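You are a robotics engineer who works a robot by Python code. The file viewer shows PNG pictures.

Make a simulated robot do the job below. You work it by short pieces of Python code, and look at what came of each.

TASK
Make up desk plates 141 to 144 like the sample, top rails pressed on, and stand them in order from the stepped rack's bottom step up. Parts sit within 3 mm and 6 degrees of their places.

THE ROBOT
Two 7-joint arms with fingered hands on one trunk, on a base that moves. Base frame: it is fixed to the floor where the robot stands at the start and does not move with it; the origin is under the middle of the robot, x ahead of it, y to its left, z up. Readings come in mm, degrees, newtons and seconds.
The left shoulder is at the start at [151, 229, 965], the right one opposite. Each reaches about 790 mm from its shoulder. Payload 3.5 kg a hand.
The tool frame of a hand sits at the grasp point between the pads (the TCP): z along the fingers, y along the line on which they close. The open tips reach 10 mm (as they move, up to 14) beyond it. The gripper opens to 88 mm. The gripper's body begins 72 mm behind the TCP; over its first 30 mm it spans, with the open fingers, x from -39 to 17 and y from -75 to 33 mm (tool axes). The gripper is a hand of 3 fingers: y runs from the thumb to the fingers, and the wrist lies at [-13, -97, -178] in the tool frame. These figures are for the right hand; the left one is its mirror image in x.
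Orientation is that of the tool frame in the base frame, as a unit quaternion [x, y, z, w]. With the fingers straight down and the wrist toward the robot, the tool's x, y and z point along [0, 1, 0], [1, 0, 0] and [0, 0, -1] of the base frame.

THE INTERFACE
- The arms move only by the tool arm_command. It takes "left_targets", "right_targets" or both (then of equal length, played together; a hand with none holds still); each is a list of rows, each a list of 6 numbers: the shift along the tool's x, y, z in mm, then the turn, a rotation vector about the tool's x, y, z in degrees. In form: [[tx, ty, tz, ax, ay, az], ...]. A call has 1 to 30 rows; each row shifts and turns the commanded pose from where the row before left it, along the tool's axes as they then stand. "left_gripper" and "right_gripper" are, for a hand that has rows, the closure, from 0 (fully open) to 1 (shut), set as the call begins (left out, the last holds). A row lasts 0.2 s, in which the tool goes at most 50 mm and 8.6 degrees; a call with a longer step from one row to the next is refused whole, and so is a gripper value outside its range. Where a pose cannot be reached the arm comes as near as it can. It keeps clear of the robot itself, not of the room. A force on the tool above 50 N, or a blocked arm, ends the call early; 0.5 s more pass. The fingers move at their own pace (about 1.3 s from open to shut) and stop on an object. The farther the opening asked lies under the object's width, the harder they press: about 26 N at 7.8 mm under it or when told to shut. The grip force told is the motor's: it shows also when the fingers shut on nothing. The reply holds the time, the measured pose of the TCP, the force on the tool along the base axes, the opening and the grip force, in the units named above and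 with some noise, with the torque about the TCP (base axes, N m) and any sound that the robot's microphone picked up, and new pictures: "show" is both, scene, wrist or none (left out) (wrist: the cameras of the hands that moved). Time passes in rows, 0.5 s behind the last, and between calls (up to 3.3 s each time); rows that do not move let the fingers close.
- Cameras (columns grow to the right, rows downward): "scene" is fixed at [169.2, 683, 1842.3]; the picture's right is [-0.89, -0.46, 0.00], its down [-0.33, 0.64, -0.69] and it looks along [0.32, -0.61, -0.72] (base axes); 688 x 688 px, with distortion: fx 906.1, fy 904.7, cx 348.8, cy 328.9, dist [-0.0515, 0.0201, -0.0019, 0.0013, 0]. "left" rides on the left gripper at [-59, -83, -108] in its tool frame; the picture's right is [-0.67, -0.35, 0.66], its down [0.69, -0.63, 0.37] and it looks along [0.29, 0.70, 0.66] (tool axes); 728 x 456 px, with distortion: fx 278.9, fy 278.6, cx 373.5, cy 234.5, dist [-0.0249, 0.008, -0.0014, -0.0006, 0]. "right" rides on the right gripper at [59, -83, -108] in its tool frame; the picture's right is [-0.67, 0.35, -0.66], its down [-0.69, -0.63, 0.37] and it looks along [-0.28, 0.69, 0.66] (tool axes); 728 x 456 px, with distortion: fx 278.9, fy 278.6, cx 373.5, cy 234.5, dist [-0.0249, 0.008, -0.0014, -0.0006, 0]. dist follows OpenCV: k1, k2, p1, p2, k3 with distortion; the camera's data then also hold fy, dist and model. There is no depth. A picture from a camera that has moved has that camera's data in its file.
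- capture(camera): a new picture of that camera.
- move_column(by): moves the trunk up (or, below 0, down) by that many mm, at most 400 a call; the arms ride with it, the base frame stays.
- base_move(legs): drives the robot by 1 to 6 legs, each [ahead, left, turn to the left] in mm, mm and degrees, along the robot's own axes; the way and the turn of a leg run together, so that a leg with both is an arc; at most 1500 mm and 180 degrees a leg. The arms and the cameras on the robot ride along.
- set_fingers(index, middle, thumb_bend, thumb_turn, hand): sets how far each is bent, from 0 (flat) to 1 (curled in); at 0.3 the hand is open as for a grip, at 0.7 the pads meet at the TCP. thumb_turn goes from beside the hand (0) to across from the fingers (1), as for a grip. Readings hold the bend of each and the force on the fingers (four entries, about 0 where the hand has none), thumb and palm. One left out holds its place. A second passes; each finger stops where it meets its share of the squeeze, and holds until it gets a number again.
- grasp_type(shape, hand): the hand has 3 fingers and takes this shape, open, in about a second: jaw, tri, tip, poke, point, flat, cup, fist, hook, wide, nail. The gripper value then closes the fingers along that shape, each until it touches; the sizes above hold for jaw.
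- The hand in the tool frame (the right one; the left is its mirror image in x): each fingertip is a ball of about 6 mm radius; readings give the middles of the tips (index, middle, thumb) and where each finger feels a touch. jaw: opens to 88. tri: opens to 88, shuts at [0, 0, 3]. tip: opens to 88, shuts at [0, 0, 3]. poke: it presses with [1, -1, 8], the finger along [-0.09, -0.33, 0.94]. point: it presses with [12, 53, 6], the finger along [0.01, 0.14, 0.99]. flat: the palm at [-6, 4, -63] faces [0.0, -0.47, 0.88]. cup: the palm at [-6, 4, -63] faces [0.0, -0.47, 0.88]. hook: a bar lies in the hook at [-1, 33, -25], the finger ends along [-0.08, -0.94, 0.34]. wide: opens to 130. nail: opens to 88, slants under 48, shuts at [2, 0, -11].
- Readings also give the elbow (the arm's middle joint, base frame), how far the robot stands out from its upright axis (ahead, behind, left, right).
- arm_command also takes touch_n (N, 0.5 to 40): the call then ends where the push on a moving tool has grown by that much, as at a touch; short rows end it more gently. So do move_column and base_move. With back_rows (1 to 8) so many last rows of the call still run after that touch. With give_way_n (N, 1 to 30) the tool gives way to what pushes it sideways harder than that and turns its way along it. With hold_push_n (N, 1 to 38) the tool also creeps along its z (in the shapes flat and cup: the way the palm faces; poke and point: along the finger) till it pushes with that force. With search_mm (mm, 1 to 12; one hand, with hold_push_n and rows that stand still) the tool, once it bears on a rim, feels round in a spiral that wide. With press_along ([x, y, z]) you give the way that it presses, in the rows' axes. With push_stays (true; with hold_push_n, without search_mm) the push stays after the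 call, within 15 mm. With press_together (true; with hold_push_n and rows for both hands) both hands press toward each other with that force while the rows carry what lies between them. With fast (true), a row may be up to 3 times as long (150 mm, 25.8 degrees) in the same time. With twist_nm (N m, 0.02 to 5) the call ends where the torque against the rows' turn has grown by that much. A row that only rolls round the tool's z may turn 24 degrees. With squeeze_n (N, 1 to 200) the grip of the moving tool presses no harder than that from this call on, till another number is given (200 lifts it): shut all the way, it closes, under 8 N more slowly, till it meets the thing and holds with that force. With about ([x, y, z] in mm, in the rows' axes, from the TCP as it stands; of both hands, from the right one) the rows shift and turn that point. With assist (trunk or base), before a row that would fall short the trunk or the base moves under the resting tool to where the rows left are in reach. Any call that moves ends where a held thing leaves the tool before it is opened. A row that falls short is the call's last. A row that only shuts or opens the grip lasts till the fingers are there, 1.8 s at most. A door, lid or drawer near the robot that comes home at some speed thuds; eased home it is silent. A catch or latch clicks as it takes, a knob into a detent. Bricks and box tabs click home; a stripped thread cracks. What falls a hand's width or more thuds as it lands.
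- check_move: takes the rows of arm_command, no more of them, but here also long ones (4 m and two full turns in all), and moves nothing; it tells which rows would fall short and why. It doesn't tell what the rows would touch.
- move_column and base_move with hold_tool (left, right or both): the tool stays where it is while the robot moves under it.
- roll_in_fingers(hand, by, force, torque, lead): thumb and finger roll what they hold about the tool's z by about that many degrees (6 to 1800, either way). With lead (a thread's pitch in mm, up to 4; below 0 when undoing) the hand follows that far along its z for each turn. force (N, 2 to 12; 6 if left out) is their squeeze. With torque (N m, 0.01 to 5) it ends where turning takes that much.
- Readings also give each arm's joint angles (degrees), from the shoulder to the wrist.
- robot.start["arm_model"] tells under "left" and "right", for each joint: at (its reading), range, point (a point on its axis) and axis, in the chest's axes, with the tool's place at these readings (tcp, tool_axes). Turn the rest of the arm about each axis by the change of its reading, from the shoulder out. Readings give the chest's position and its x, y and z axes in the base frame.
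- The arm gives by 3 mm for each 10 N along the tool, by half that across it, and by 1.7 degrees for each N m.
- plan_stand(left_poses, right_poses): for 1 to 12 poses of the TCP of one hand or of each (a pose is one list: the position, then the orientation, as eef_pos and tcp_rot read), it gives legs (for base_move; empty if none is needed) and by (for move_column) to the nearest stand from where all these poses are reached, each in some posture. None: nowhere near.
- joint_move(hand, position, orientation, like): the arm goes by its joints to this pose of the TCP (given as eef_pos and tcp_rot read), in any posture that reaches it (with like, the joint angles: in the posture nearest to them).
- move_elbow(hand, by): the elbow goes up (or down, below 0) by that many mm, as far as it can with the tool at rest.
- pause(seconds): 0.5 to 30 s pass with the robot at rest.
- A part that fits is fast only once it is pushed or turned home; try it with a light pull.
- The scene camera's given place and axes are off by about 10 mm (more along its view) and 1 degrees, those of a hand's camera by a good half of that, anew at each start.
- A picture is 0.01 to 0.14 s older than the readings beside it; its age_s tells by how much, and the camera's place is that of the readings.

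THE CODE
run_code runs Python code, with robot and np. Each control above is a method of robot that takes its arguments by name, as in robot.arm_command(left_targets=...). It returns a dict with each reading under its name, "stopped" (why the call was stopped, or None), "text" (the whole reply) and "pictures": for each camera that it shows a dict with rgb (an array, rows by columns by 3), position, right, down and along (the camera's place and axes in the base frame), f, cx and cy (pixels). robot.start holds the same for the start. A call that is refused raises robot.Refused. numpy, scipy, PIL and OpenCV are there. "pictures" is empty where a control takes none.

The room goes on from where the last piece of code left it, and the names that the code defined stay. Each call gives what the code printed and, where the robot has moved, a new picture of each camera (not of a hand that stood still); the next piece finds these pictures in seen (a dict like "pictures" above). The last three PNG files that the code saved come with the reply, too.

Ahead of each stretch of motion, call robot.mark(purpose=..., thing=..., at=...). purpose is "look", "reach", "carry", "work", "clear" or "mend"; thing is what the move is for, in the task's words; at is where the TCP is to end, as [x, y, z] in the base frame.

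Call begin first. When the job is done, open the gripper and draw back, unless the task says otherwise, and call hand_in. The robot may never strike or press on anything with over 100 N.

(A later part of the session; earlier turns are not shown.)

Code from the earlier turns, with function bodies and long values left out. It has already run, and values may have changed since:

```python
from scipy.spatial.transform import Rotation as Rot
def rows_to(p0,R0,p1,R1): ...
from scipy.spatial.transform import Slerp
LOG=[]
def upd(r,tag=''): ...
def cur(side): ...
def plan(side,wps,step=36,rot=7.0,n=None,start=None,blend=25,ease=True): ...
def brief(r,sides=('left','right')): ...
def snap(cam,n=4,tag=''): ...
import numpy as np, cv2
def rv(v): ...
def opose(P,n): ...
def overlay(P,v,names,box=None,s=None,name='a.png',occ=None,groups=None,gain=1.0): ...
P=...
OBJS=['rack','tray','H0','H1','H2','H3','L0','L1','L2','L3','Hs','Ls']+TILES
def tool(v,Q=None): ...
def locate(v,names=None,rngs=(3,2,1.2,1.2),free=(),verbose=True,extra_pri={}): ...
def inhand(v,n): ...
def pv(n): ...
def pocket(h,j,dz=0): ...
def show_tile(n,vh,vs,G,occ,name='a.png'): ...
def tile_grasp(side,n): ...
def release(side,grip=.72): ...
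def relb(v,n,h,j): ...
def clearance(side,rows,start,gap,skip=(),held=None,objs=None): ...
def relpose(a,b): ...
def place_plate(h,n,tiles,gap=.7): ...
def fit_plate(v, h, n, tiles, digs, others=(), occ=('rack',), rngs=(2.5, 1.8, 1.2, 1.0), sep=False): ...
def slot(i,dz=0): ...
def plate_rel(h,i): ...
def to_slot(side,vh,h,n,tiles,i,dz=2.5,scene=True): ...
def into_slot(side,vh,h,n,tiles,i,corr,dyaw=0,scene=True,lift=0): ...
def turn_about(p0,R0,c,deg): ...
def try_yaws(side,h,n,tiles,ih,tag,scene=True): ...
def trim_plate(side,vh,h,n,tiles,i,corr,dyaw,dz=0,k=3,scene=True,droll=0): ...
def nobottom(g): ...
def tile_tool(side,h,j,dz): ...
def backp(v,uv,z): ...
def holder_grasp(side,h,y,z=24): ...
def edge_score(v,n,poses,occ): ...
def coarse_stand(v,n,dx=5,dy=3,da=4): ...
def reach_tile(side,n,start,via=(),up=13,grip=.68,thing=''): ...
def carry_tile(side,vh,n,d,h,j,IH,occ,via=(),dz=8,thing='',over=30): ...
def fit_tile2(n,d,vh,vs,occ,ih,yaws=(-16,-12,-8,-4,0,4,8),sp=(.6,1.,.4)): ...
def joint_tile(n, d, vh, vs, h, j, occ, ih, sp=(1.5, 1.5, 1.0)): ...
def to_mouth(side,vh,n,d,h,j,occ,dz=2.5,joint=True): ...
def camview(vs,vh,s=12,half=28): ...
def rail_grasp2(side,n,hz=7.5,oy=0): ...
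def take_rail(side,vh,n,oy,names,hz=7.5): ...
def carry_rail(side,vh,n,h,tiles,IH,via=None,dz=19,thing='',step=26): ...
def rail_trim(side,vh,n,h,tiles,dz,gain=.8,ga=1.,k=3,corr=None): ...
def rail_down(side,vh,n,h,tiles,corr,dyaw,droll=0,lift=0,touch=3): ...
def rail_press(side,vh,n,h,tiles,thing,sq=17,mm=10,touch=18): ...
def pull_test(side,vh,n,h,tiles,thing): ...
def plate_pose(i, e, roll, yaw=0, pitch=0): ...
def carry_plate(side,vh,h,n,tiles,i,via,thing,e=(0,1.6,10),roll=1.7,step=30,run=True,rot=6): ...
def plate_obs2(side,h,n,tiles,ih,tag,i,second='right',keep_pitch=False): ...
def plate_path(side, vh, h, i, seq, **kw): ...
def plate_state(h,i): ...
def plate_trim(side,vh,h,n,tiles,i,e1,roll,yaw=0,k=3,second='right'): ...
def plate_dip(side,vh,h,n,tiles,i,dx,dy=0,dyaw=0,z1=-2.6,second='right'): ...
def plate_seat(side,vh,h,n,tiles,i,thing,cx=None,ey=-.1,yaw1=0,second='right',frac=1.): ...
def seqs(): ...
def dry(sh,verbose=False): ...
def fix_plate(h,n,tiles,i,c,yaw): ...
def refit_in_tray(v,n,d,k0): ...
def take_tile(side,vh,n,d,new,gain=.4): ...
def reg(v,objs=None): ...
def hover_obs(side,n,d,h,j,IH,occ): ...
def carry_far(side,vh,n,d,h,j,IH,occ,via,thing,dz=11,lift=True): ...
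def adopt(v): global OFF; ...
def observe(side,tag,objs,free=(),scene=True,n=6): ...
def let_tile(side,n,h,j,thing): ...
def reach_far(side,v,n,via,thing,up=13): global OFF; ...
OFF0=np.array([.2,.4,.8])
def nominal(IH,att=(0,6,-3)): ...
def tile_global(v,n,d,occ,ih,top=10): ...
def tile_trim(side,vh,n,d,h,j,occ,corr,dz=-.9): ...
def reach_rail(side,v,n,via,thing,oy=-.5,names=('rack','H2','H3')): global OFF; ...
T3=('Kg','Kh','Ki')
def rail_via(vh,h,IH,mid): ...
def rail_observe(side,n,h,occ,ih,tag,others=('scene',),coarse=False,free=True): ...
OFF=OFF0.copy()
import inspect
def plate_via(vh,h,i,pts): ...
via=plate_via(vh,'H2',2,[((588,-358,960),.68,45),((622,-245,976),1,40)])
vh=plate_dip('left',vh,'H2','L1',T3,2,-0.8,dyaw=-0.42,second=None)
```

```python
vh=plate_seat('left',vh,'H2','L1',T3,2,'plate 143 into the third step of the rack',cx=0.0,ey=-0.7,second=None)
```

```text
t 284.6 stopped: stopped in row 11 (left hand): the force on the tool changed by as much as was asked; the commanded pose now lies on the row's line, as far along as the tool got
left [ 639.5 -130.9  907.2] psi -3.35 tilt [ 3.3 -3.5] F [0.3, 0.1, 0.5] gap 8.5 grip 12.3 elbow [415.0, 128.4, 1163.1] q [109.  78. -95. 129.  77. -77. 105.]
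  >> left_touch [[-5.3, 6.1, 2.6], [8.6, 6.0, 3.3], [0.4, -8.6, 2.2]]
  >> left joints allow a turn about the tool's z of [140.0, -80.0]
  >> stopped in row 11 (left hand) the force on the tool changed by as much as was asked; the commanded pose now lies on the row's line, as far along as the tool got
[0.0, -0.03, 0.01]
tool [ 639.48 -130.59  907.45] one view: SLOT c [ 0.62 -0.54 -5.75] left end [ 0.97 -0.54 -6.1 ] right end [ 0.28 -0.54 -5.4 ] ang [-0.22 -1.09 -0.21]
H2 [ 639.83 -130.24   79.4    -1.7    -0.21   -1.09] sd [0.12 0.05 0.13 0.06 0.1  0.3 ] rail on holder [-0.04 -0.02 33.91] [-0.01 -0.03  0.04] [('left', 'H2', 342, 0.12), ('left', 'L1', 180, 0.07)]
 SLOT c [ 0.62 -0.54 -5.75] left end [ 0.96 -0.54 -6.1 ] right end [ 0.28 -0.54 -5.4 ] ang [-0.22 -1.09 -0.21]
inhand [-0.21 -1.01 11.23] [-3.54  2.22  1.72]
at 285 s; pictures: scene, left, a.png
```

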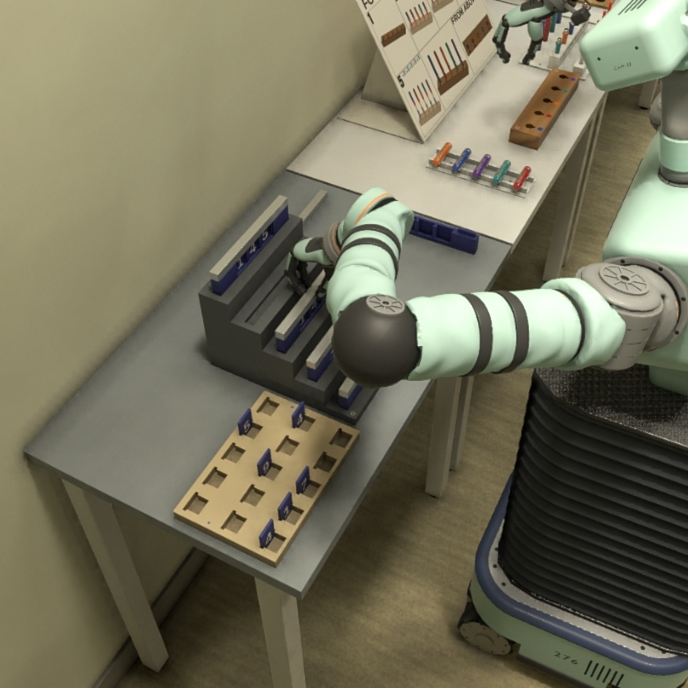

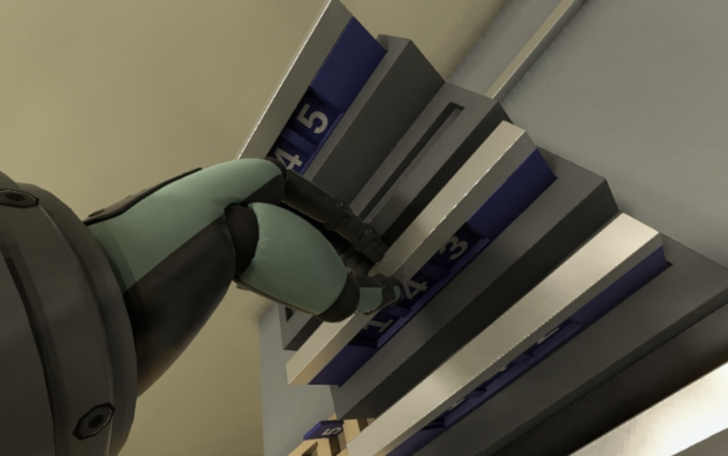

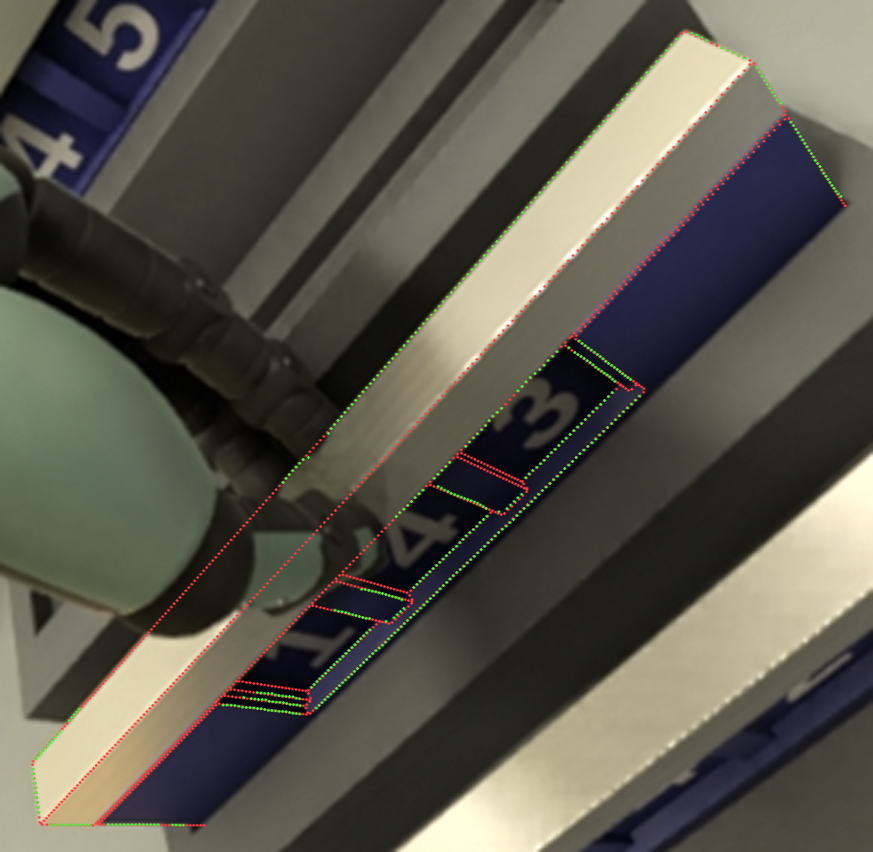

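```python
p0,R0=cur('left'); robot.mark(purpose='clear',thing='plate 143',at=[float(x) for x in p0+[0,0,50]])
r=release('left',.77)
fix_plate('H2','L1',T3,2,(0.4,-0.5),-0.15)
v=snap('left',8,'released 143'); reg(v,OBJS); locate(v,names=OBJS); v['objs']+=['H2','L1']+list(T3)
G=fit_plate(v,'H2','L1',T3,None,[],rngs=(1.5,1.,1.)); c,a=plate_rel('H2',2)
overlay(P,v,['L1','H2'],occ=['H2','L1','rack']+list(T3),s=3,gain=1.5,groups=G)
print(tool(v)[0], [ (k,pv(k)) for k in ('K03','K04','K10','H3','L2')])
```

```text
t 285.7 stopped: None
left [ 639.3 -130.9  907.2] psi -3.35 tilt [ 3.3 -3.5] F [0.8, 0.9, -0.3] gap 18.0 grip 0.1 elbow [416.2, 126.7, 1166.3] q [109.  78. -95. 129.  77. -77. 105.]
  >> left_mean force [0.42, -0.05, 0.14]
  >> right_mean force [-0.09, 0.02, 0.03]
  >> left joints allow a turn about the tool's z of [140.0, -80.0]
197 left released 143 1417 med 0.27 [ 0.51 -0.57  0.19 -0.09  0.02 -0.04]
 tool [ 639.3  -130.62  907.44] psi -3.45 [ 3.17 -3.5 ]
H2 [ 639.74 -130.25   79.35   -1.72   -0.24   -0.23] sd [0.13 0.05 0.14 0.06 0.1  0.33] rail on holder [-0.07 -0.   33.89] [ 0.01 -0.05  0.03] [('left', 'H2', 291, 0.12), ('left', 'L1', 199, 0.07)]
 SLOT c [ 0.54 -0.56 -5.81] left end [ 0.91 -0.56 -6.2 ] right end [ 0.16 -0.55 -5.42] ang [-0.24 -0.23 -0.23]
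[ 639.3  -130.62  907.44] [('K03', array([532.13, 155.14,   5.  ,  -1.6 ,   0.  ,   0.03])), ('K04', array([533.38, 201.2 ,   5.  ,  -1.73,   0.  ,   0.06])), ('K10', array([588.47,  15.8 ,   5.  ,  -1.49,   0.  ,  -0.26])), ('H3', array([ 587.88, -445.16,    0.  ,  -90.39,    0.  ,    0.  ])), ('L2', array([ 798.93, -372.8 ,    0.  ,   -0.43,    0.  ,    0.  ]))]
at 286 s; pictures: scene, left, a.png
```

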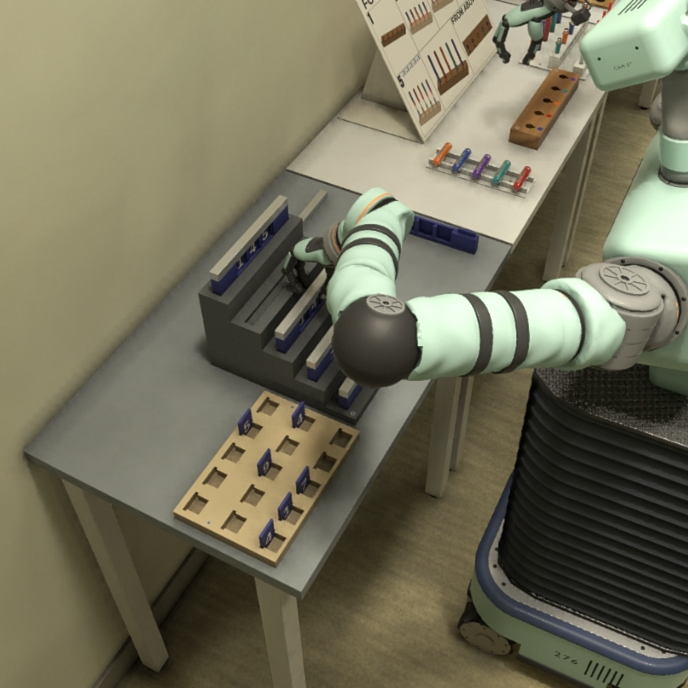

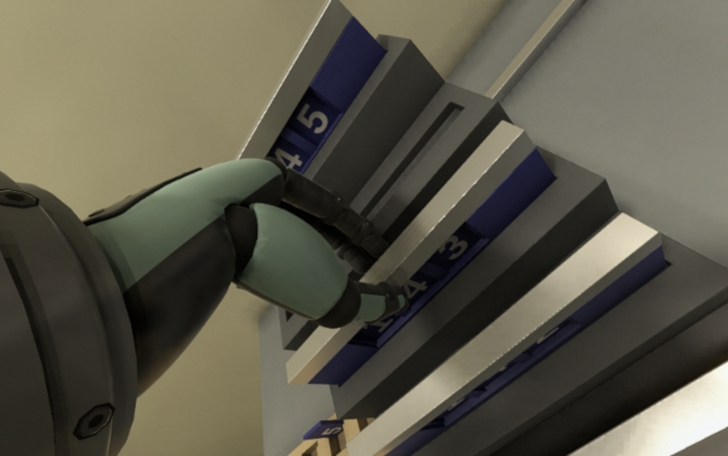

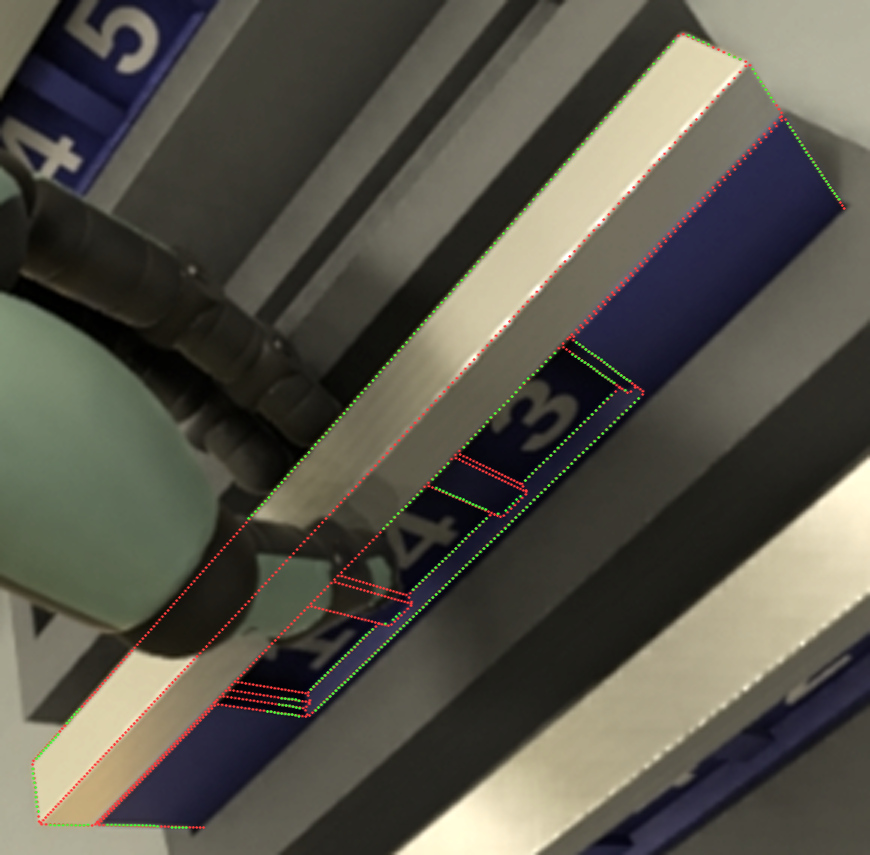

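```python
fix_plate('H2','L1',T3,2,(0.45,-0.55),-0.15); OBJS+=['H2','L1']+list(T3)
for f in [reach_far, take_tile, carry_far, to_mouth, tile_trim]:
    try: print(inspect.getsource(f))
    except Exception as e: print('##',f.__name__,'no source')
```

```text
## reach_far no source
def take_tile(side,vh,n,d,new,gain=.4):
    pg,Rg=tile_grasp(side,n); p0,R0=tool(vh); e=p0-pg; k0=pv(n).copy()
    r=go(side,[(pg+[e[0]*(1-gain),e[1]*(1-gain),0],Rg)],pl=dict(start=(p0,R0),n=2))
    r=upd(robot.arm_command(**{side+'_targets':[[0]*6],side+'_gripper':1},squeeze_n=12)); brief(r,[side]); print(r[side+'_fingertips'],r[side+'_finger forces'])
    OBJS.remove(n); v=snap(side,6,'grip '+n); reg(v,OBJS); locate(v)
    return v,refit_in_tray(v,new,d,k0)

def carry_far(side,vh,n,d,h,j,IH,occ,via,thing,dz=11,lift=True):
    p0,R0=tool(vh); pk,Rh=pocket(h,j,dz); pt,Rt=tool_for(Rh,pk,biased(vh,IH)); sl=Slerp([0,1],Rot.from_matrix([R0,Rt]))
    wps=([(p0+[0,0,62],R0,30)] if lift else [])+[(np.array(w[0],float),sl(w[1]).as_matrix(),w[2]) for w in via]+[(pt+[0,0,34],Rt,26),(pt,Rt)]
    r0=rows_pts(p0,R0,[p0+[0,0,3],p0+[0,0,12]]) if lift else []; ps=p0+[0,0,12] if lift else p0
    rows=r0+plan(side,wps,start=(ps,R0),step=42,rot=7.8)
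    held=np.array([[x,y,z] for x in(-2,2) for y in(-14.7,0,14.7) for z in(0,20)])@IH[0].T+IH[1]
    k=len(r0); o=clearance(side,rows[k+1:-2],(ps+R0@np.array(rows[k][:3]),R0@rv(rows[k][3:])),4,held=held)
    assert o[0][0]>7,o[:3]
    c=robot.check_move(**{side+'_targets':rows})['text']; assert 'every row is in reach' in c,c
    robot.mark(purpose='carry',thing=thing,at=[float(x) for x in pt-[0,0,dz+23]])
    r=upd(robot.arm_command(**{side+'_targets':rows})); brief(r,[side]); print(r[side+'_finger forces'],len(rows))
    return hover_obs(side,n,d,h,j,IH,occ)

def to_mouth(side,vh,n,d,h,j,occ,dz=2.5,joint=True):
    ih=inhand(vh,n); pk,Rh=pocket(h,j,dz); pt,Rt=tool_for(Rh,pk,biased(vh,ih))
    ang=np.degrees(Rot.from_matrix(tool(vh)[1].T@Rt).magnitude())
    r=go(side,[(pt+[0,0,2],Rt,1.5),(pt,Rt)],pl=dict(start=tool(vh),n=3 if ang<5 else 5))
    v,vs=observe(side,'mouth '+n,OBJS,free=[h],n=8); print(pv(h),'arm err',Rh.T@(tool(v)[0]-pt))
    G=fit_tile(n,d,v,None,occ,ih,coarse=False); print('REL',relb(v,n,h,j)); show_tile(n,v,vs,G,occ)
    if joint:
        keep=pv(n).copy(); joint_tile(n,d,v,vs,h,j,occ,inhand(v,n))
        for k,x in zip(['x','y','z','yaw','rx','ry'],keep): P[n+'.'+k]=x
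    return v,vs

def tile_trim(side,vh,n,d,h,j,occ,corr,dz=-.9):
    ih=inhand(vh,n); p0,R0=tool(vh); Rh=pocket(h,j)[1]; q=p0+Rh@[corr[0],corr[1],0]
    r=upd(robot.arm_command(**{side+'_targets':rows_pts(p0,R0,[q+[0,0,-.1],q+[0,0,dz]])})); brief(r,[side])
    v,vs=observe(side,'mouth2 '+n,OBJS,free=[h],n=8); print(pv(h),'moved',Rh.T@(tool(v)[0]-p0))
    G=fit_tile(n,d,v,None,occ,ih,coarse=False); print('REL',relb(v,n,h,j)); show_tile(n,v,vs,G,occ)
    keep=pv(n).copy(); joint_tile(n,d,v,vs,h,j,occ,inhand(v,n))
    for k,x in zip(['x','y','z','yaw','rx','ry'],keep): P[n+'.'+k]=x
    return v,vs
at 286 s; pictures: none, as the robot has not moved
```

```python
def reach_far2(side,v,n,via,thing,up=13,grip=.68,lift=52,run=True):
    global OFF
    p0,R0=tool(v); pg,Rg=tile_grasp(side,n); sl=Slerp([0,1],Rot.from_matrix([R0,Rg]))
    wps=[(p0+[0,0,lift],R0,24)]+[(np.array(w[0],float),sl(w[1]).as_matrix(),w[2]) for w in via]+[(pg+[0,0,62],Rg,38),(pg+[0,0,up],Rg)]
    rows=plan(side,wps,start=(p0,R0),step=44,rot=7.8); o=clearance(side,rows[1:-2],(p0+R0@np.array(rows[0][:3]),R0@rv(rows[0][3:])),28)
    c=robot.check_move(**{side+'_targets':rows})['text']; print(len(rows),c[:200],o[:3])
    if not run: return
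    assert o[0][0]>6,o[:3]; assert 'every row is in reach' in c,c
    robot.mark(purpose='reach',thing=thing,at=[float(x) for x in pg])
    r=upd(robot.arm_command(**{side+'_targets':rows,side+'_gripper':grip})); brief(r,[side])
    OFF=OFF0.copy(); v=snap(side,6,'pre '+n); reg(v,OBJS); locate(v,rngs=(7,5,3,2)); locate(v,free=[n],rngs=(2,1.2,1.2)); adopt(v)
    pg,Rg=tile_grasp(side,n); print(pv(n),'err',tool(v)[0]-pg)
    overlay(P,v,OBJS,occ=OBJS,box=(200,0,728,456),s=2,gain=1.3); return v
vh=reach_far2('left',v,'K03',[((605,5,950),.5,70)],"tile '1' for plate 144",grip=.72,lift=46)
```

```text
clear []
11 every row is in reach
left fingertips at the last pose, as now bent (base frame): [[551.0, 149.0, 832.0], [551.0, 163.0, 832.0], [518.0, 153.0, 829.0]] [(20.4, 'L1', 'hand', 0, 0), (24.5, 'rack', 'hand', 0, 0), (26.2, 'Kh', 'hand', 0, 0)]
t 289.0 stopped: None
left [536.2 153.  833.8] psi 2.62 tilt [-0.1  -6.25] F [-0.6, 0.2, 0.6] gap 22.7 grip 0.1 elbow [176.2, 199.9, 1155.3] q [  99.  125. -118.  124.   58.  -23.   55.]
  >> left joints allow a turn about the tool's z of [0.0, -80.0]
198 left pre K03 1201 med 0.11 [-0.2   0.8   0.21  0.02  0.01 -0.05]
 tool [535.34 153.64 834.65] psi 2.39 [-0.1  -6.16]
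198 left pre K03 1208 med 0.10 [-0.17  0.85  0.23  0.01  0.03 -0.06]
 tool [535.35 153.65 834.63] psi 2.38 [-0.1  -6.14]
[532.11 155.24   5.    -1.09   0.     0.03] err [ 2.08 -0.15 11.79]
at 289 s; pictures: scene, left, a.png
```

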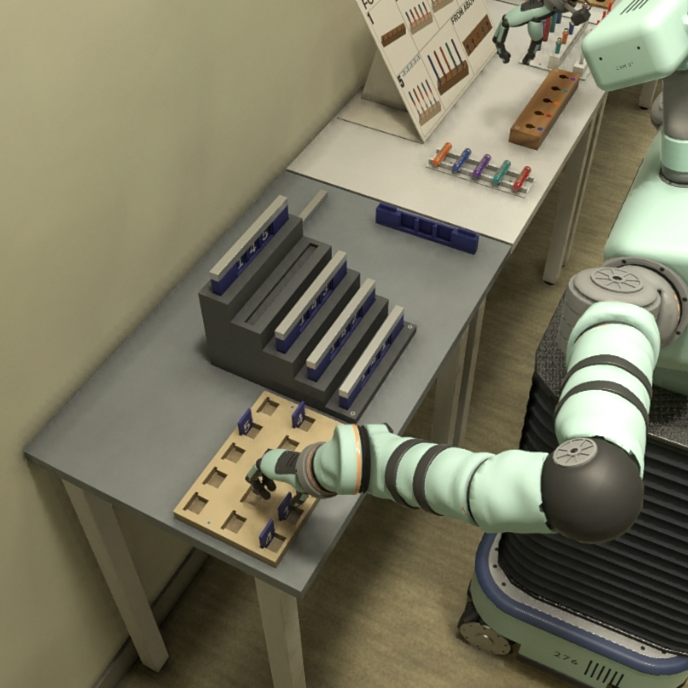

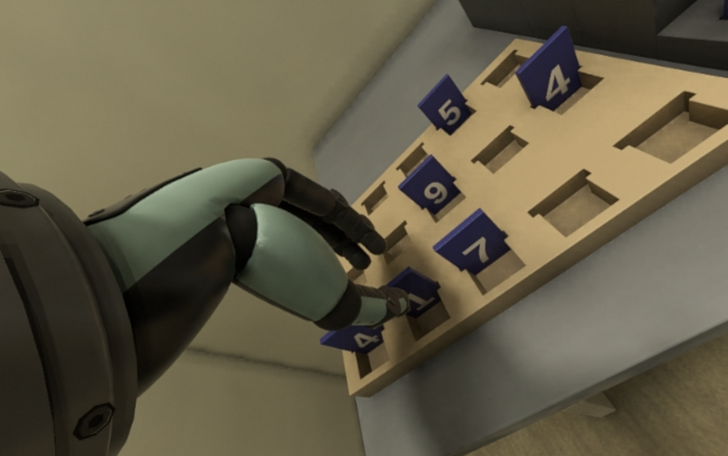

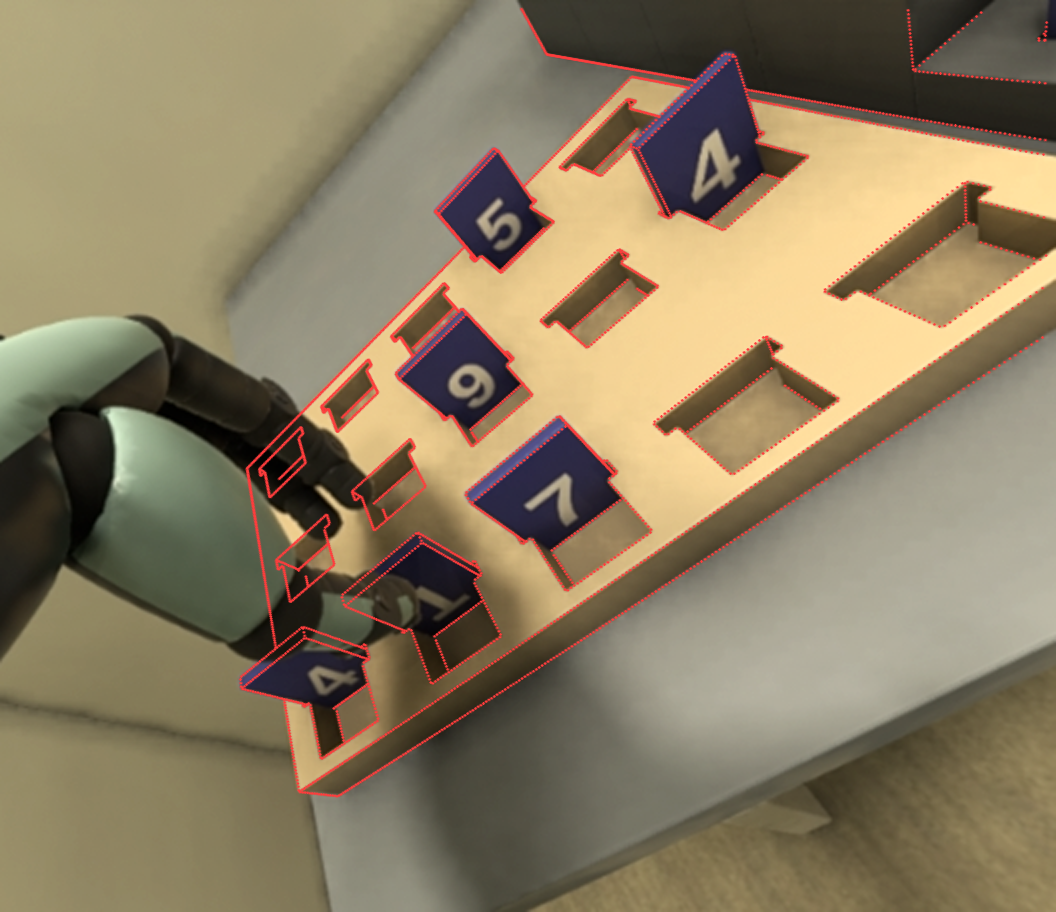

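```python
vh,IH=take_tile('left',vh,'K03','1','Kj',gain=.55)
```

```text
t 289.9 stopped: None
left [534.  154.4 820.6] psi 2.36 tilt [ 0.14 -6.65] F [-0.5, 0.2, 0.5] gap 22.7 grip 0.1 elbow [181.1, 198.9, 1151.9] q [ 102.  124. -123.  124.   49.  -21.   62.]
  >> left joints allow a turn about the tool's z of [0.0, -80.0]
t 291.2 stopped: None
left [533.8 154.  821. ] psi 2.36 tilt [ 0.14 -6.65] F [-0.2, -0.6, -0.4] gap 0.2 grip 12.4 elbow [179.8, 199.4, 1150.7] q [ 102.  124. -123.  124.   49.  -21.   62.]
  >> left_mean force [-0.18, -0.19, 0.07]
  >> left_touch [[-6.0, -0.4, 3.2], [8.8, 1.0, 3.1], [-0.3, -2.6, 3.2]]
  >> right_mean force [-0.05, -0.08, -0.15]
  >> left joints allow a turn about the tool's z of [0.0, -80.0]
[[-5.4, 4.5, 3.2], [9.2, 5.8, 3.4], [0.8, -8.0, 3.4]] [4.8, 2.8, 0.1, 0.0, 8.0, 0.0]
199 left grip K03 1050 med 0.10 [ 0.44 -0.65 -0.19 -0.08  0.11 -0.01]
 tool [533.99 153.29 822.02] psi 2.37 [ 0.09 -6.49]
[(40, -4), (73, -2), (96, 0), (96, 2), (96, 4), (88, 6)]
Kj [531.97 155.34   5.01  -0.3   -0.08   2.2 ] sd [0.14 0.13 0.17 0.47 0.21 0.27] [('left', 70, 0.1), ('left', 54, 0.13)] pin [0.15 0.22 0.02] inhand [ 2.24 -5.79 33.69] [-0.    8.7  -2.66]
at 291 s; pictures: scene, left, a.png
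```

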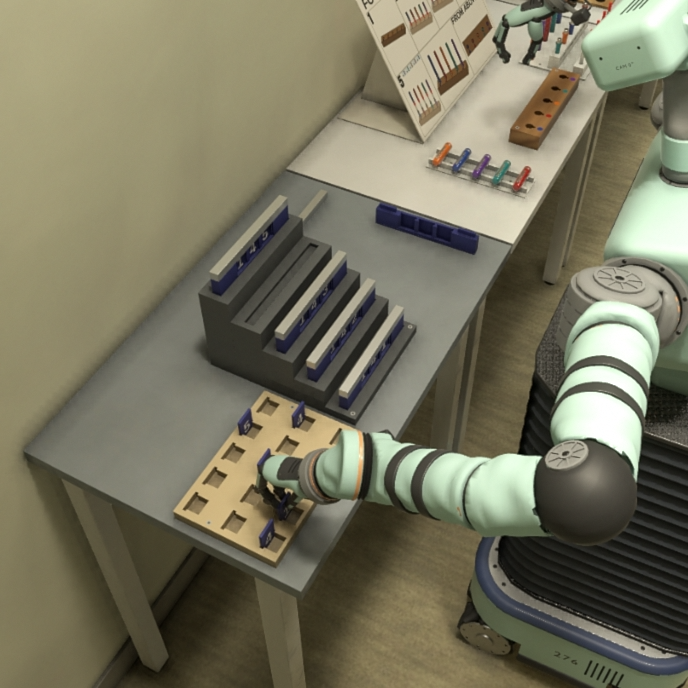

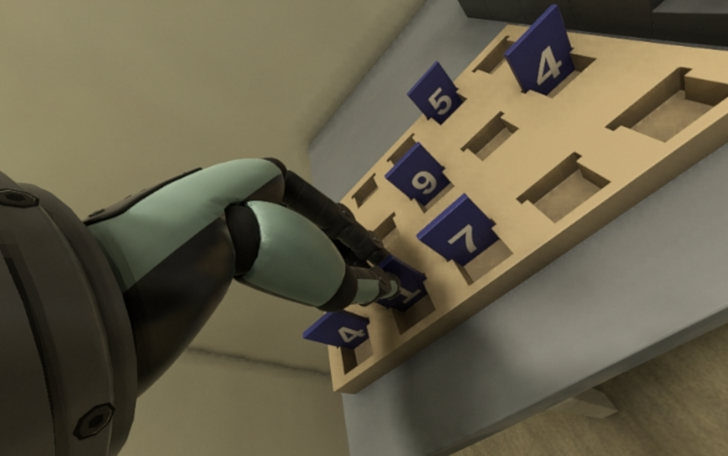

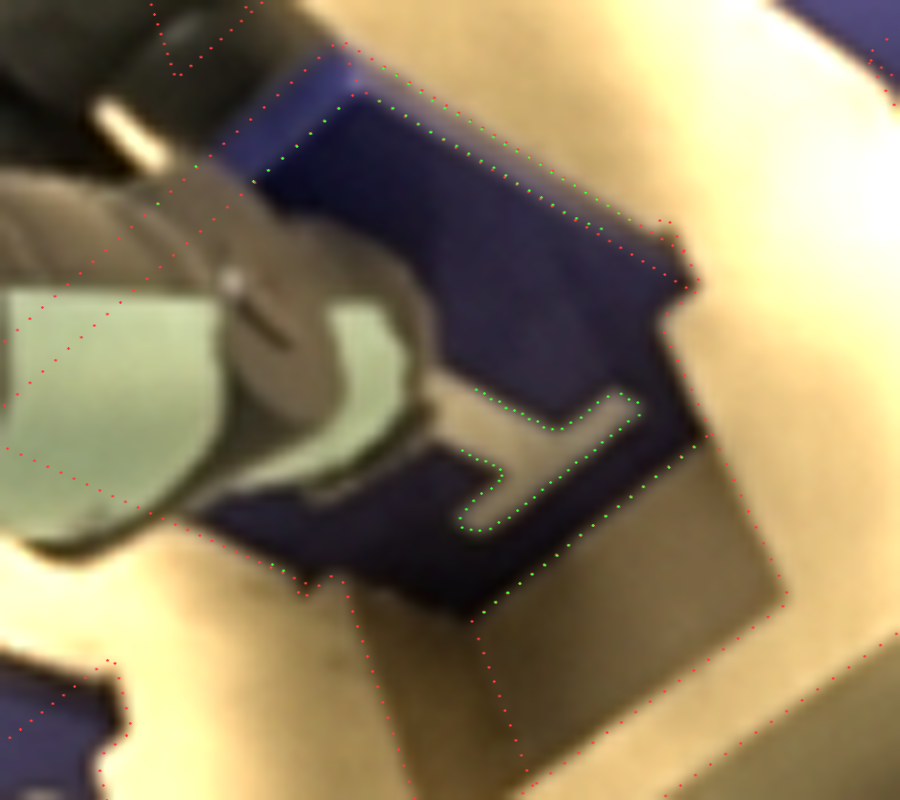

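```python
OFF=OFF0.copy()
vh,vs=carry_far('left',vh,'Kj','1','H3',1,nominal(IH,(0,6,-4)),['H3'],[((584,20,948),.1,45),((590,-275,946),.7,60)],"tile '1' into the holder of plate 144",dz=12); adopt(vh)
```

```text
clear []
t 296.4 stopped: None
left [ 622.5 -446.2  860.8] psi -86.33 tilt [-5.72 -0.41] F [-0.4, 0.0, -0.2] gap 0.2 grip 12.4 elbow [524.9, -61.9, 1071.1] q [100.  31. -81.  86. 113. -47.  -4.]
  >> left_touch [[-4.0, 1.1, 2.6], [10.0, 0.3, 2.7], [1.4, -4.1, 3.1]]
  >> left joints allow a turn about the tool's z of [70.0, -10.0]
[7.8, 3.7, 0.0, 0.1, 11.7, 0.0] 21
200 left hover Kj 604 med 0.12 [ 0.5   0.19 -0.31 -0.09  0.04  0.06]
 tool [ 622.92 -446.56  861.85] psi -86.23 [-5.81 -0.37]
[ 588.36 -445.43    0.    -90.35    0.      0.  ] reading [ 622.5 -446.2  860.8]
-4 81.5 [ 4.47 -4.7  33.75] [2.33 7.16 1.36]
0 81.3 [ 4.47 -4.7  33.75] [2.33 7.15 1.39]
4 81.3 [ 4.47 -4.69 33.75] [2.33 7.15 1.4 ]
Kj [ 627.29 -445.02   44.92  -84.76    2.25    1.31] sd [0.17 0.22 0.31 0.48 0.21 0.28] [('left', 71, 0.08), ('left', 49, 0.17)] pin [ 1.06  0.23 -0.04] inhand [ 4.47 -4.7  33.75] [2.33 7.16 1.36]
REL (array([-1.14,  4.55, 12.65]), array([2.19, 1.42, 5.59]))
at 296 s; pictures: scene, left, a.png
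```

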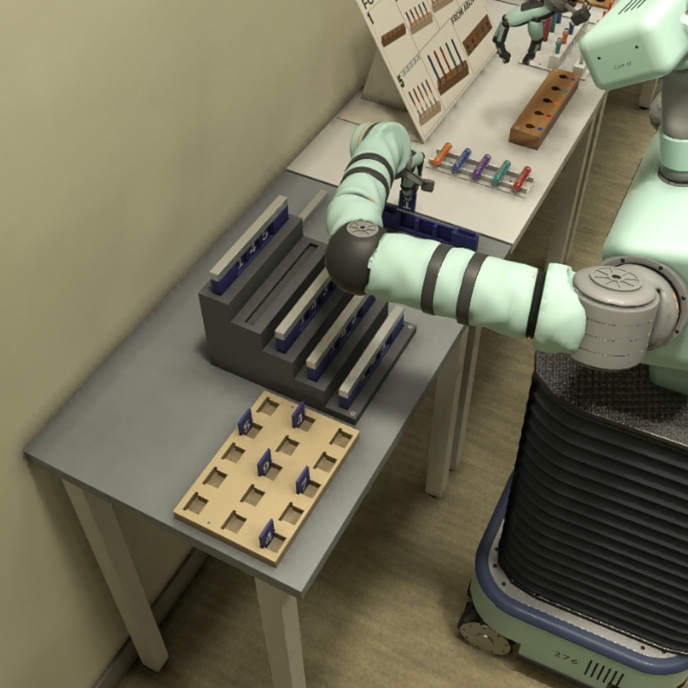

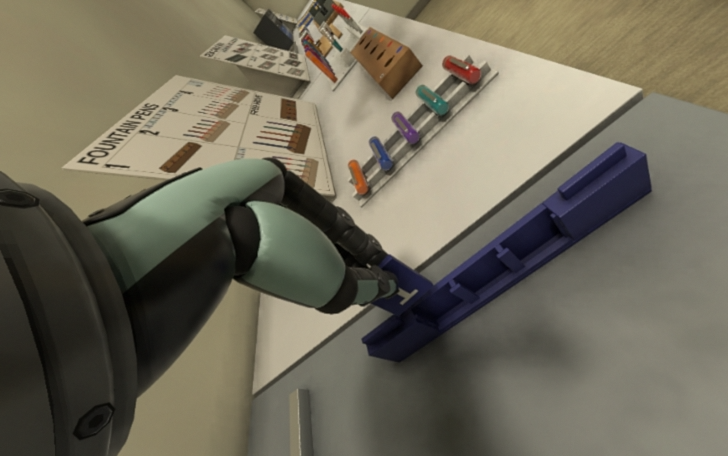

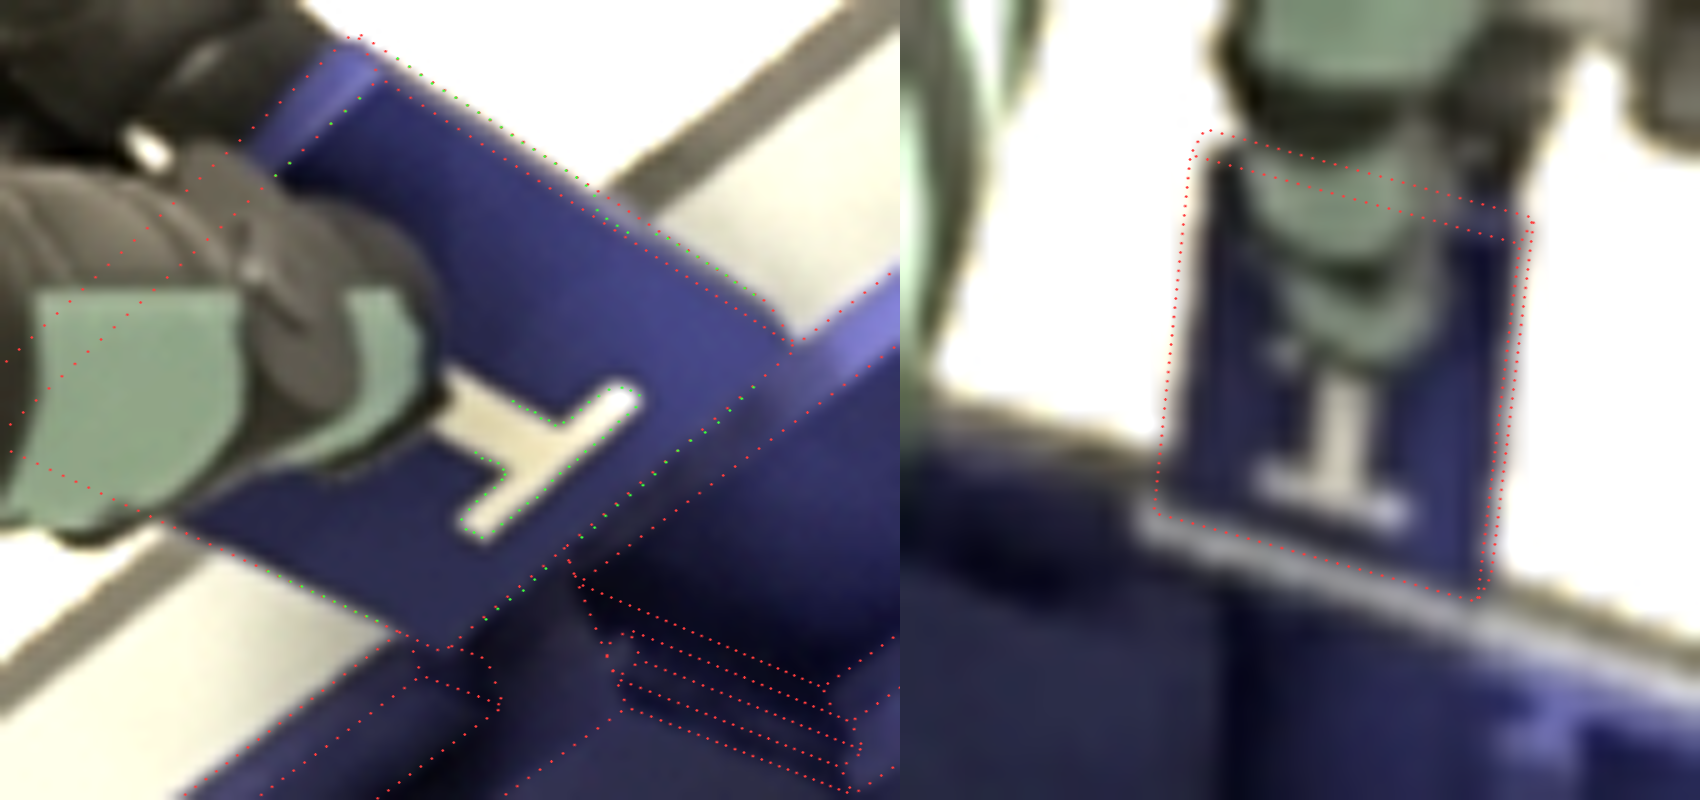

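```python
vh,vs=to_mouth('left',vh,'Kj','1','H3',1,['H3'],dz=3)
```

```text
t 297.6 stopped: None
left [ 617.2 -445.   852.2] psi -91.46 tilt [-6.96  2.5 ] F [-0.4, 0.4, -0.3] gap 0.2 grip 12.4 elbow [526.5, -64.4, 1051.7] q [ 96.  30. -77.  82. 121. -52. -15.]
  >> left_touch [[-3.5, 0.0, 2.6], [9.4, 0.8, 4.4], [1.2, -3.0, 2.9]]
  >> left joints allow a turn about the tool's z of [70.0, -20.0]
202 left mouth Kj 537 med 0.11 [ 0.42 -0.13 -0.33 -0.02 -0.    0.01]
 tool [ 619.48 -444.94  851.69] psi -91.49 [-6.96  2.4 ]
[ 588.3  -445.45    0.    -90.34    0.      0.  ] arm err [-1.58 -0.03 -0.68]
Kj [ 622.13 -444.48   34.53  -94.39   -1.29    0.2 ] sd [0.14 0.21 0.27 0.41 0.23 0.22] [('left', 75, 0.1), ('left', 49, 0.21)] pin [0.24 0.04 0.07] inhand [ 3.95 -4.72 33.83] [ 0.75  7.31 -2.68]
REL (array([-1.72, -0.47,  2.26]), array([-1.28,  0.25, -4.06]))
scene off [0. 0. 0.] [(225, 0.23), (75, 0.09), (48, 0.22), (13, 0.19), (55, 0.35)] pin [0.19 0.36 0.49] sd [0.2  0.34 0.45 0.42 0.24 0.25]
JOINT REL [-0.85 -0.08  1.05] [-1.45  0.44 -4.17]
at 298 s; pictures: scene, left, a.png
```

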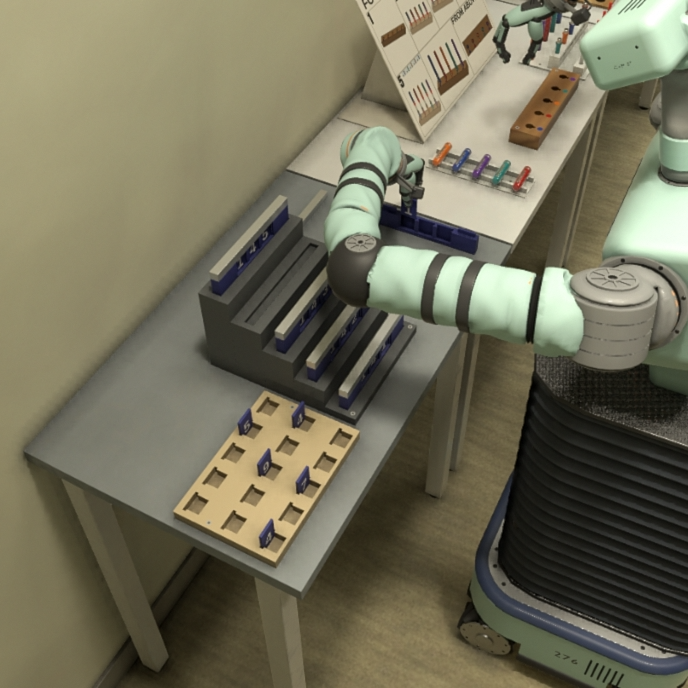

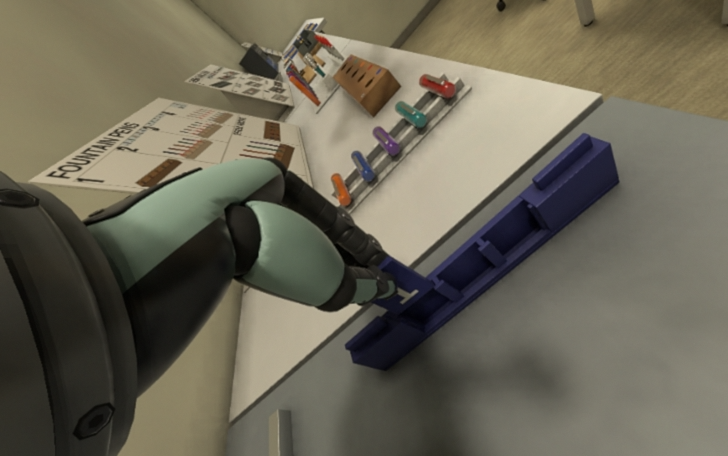

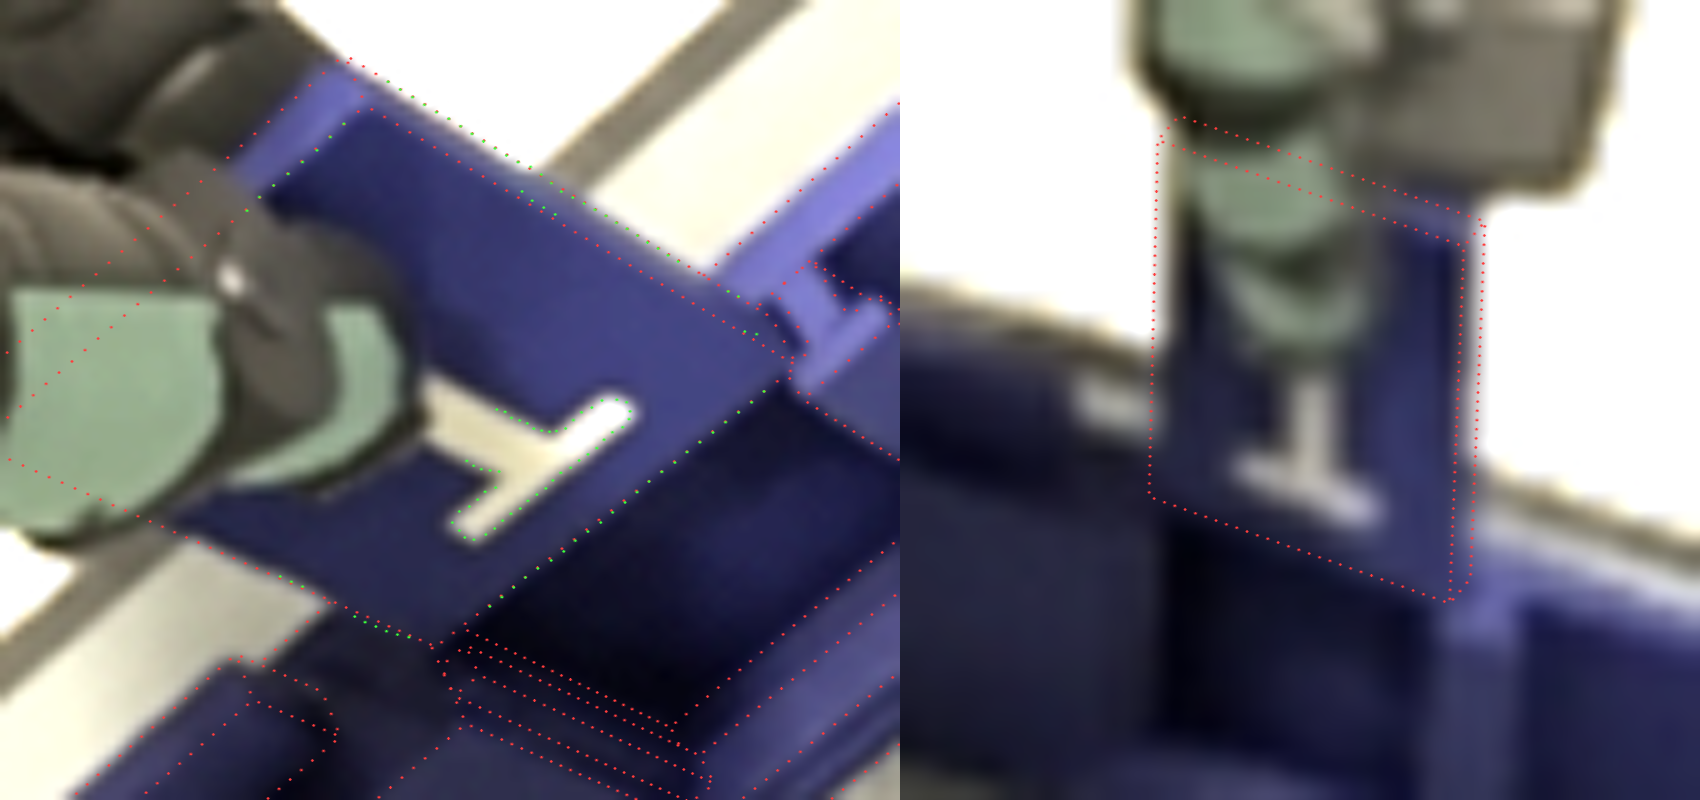

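```python
for k in('LAST','last','R_','S'):
    if k in globals(): print(k,type(globals()[k]))
keep=pv('Kj').copy(); ih=inhand(vh,'Kj')
G=fit_tile2('Kj','1',vh,None,['H3'],ih,yaws=(-5,-2,1,4)); print('REL',relb(vh,'Kj','H3',1))
print({k:round(float(v),2) for k,v in P.items() if k.startswith(('h.','k.'))})
```

```text
S <class 'dict'>
-5 82.2 [ 3.97 -4.67 33.93] [ 0.69  7.38 -2.81]
-2 82.2 [ 3.97 -4.67 33.93] [ 0.69  7.38 -2.8 ]
1 82.2 [ 3.97 -4.67 33.93] [ 0.69  7.38 -2.8 ]
4 82.2 [ 3.97 -4.66 33.93] [ 0.69  7.38 -2.79]
Kj [ 622.15 -444.55   34.43  -94.51   -1.34    0.27] sd [0.15 0.23 0.31 0.41 0.23 0.22] [('left', 75, 0.09), ('left', 49, 0.21)] pin [0.05 0.1  0.11] inhand [ 3.97 -4.66 33.93] [ 0.69  7.38 -2.79]
REL (array([-1.65, -0.45,  2.16]), array([-1.33,  0.32, -4.17]))
{'k.t': 3.82, 'k.w': 29.44, 'k.h': 39.02, 'h.t': 13.87, 'h.l': 187.26, 'h.h': 33.03, 'h.g0': 57.93, 'h.g1': 89.29, 'h.gx': 0.13, 'h.gw': 3.56, 'h.gh': 8.41, 'h.p': 33.97, 'h.px': -0.01, 'h.pt': 4.92, 'h.pw': 31.01, 'h.ww': 26.73, 'h.f': 6.98, 'h.fx': -4.78, 'h.f0': 4.1, 'h.hd': 32.94, 'h.hb': 32.98}
at 298 s; pictures: none, as the robot has not moved
```

```python
print([ (l[1].get('left_fingertips'),l[1].get('left_finger forces')) for l in LOG[-3:]])
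def tile_trim2(side,vh,n,d,h,j,occ,corr,da,dz=0.):
    ih=inhand(vh,n); p0,R0=tool(vh); Rh=pocket(h,j)[1]; c0=opose(P,n)[1]; Rz=Rh@rv(da)@Rh.T
    q=c0+Rz@(p0-c0)+Rh@[corr[0],corr[1],0]
    rows=[[float(x) for x in rows_to(p0,R0,q+[0,0,dz+.7],Rz@R0)],[float(x) for x in rows_to(q+[0,0,dz+.7],Rz@R0,q+[0,0,dz],Rz@R0)]]
    r=upd(robot.arm_command(**{side+'_targets':rows})); brief(r,[side]); print(r[side+'_fingertips'],r[side+'_finger forces'])
    v,vs=observe(side,'mouth2 '+n,OBJS,free=[h],n=8); print(pv(h),'moved',Rh.T@(tool(v)[0]-p0),'asked',Rh.T@(q-p0))
    G=fit_tile2(n,d,v,None,occ,ih,yaws=(-3,1)); print('REL',relb(v,n,h,j)); show_tile(n,v,vs,G,occ)
    keep=pv(n).copy(); joint_tile(n,d,v,vs,h,j,occ,inhand(v,n))
    for k,x in zip(['x','y','z','yaw','rx','ry'],keep): P[n+'.'+k]=x
    return v,vs
vh,vs=tile_trim2('left',vh,'Kj','1','H3',1,['H3'],(1.0,0.2),(0.8,0,3.4),dz=0)
```

```text
[([[-5.4, 4.5, 3.2], [9.2, 5.8, 3.4], [0.8, -8.0, 3.4]], [4.8, 2.8, 0.1, 0.0, 8.0, 0.0]), ([[-3.4, 4.1, 4.1], [10.3, 2.9, 2.2], [-0.7, -8.0, 2.6]], [7.8, 3.7, 0.0, 0.1, 11.7, 0.0]), ([[-3.4, 4.1, 4.1], [8.8, 5.3, 3.8], [0.7, -7.2, 3.4]], [7.7, 3.9, 0.1, 0.0, 11.7, 0.0])]
t 298.4 stopped: None
left [ 617.9 -447.2  850.6] psi -88.52 tilt [-7.13  1.4 ] F [0.1, -0.1, 1.3] gap 0.2 grip 11.9 elbow [525.0, -62.4, 1056.5] q [ 97.  30. -80.  84. 117. -47. -11.]
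  >> left_touch [[-3.8, 1.5, 3.5], [9.6, 0.9, 4.4], [1.1, -2.7, 3.0]]
  >> left joints allow a turn about the tool's z of [70.0, -10.0]
[[-3.4, 4.1, 4.1], [8.8, 5.3, 3.8], [0.7, -7.2, 3.4]] [8.2, 4.1, 0.1, 0.1, 12.5, 0.0]
204 left mouth2 Kj 577 med 0.13 [ 0.5  -0.04  0.21 -0.07  0.04  0.02]
 tool [ 619.75 -446.98  851.3 ] psi -88.58 [-7.17  1.44]
[ 588.68 -445.24    0.    -90.4     0.      0.  ] moved [ 2.04  0.28 -0.39] asked [ 1.17 -0.25 -0.04]
-3 88.6 [ 3.89 -4.54 34.02] [ 0.56  7.5  -2.63]
1 88.6 [ 3.89 -4.54 34.02] [ 0.57  7.5  -2.62]
Kj [ 622.67 -446.64   34.    -91.37   -0.89    0.31] sd [0.16 0.22 0.31 0.4  0.22 0.22] [('left', 76, 0.1), ('left', 48, 0.18)] pin [-0.    0.19  0.1 ] inhand [ 3.89 -4.54 34.02] [ 0.57  7.5  -2.62]
REL (array([ 0.64, -0.33,  1.72]), array([-0.89,  0.32, -0.97]))
scene off [0. 0. 0.] [(212, 0.21), (76, 0.1), (48, 0.17), (15, 0.14), (55, 0.36)] pin [0.02 0.03 0.06] sd [0.21 0.32 0.44 0.41 0.22 0.24]
JOINT REL [ 1.2  -0.02  0.91] [-0.99  0.34 -1.02]
at 298 s; pictures: scene, left, a.png
```

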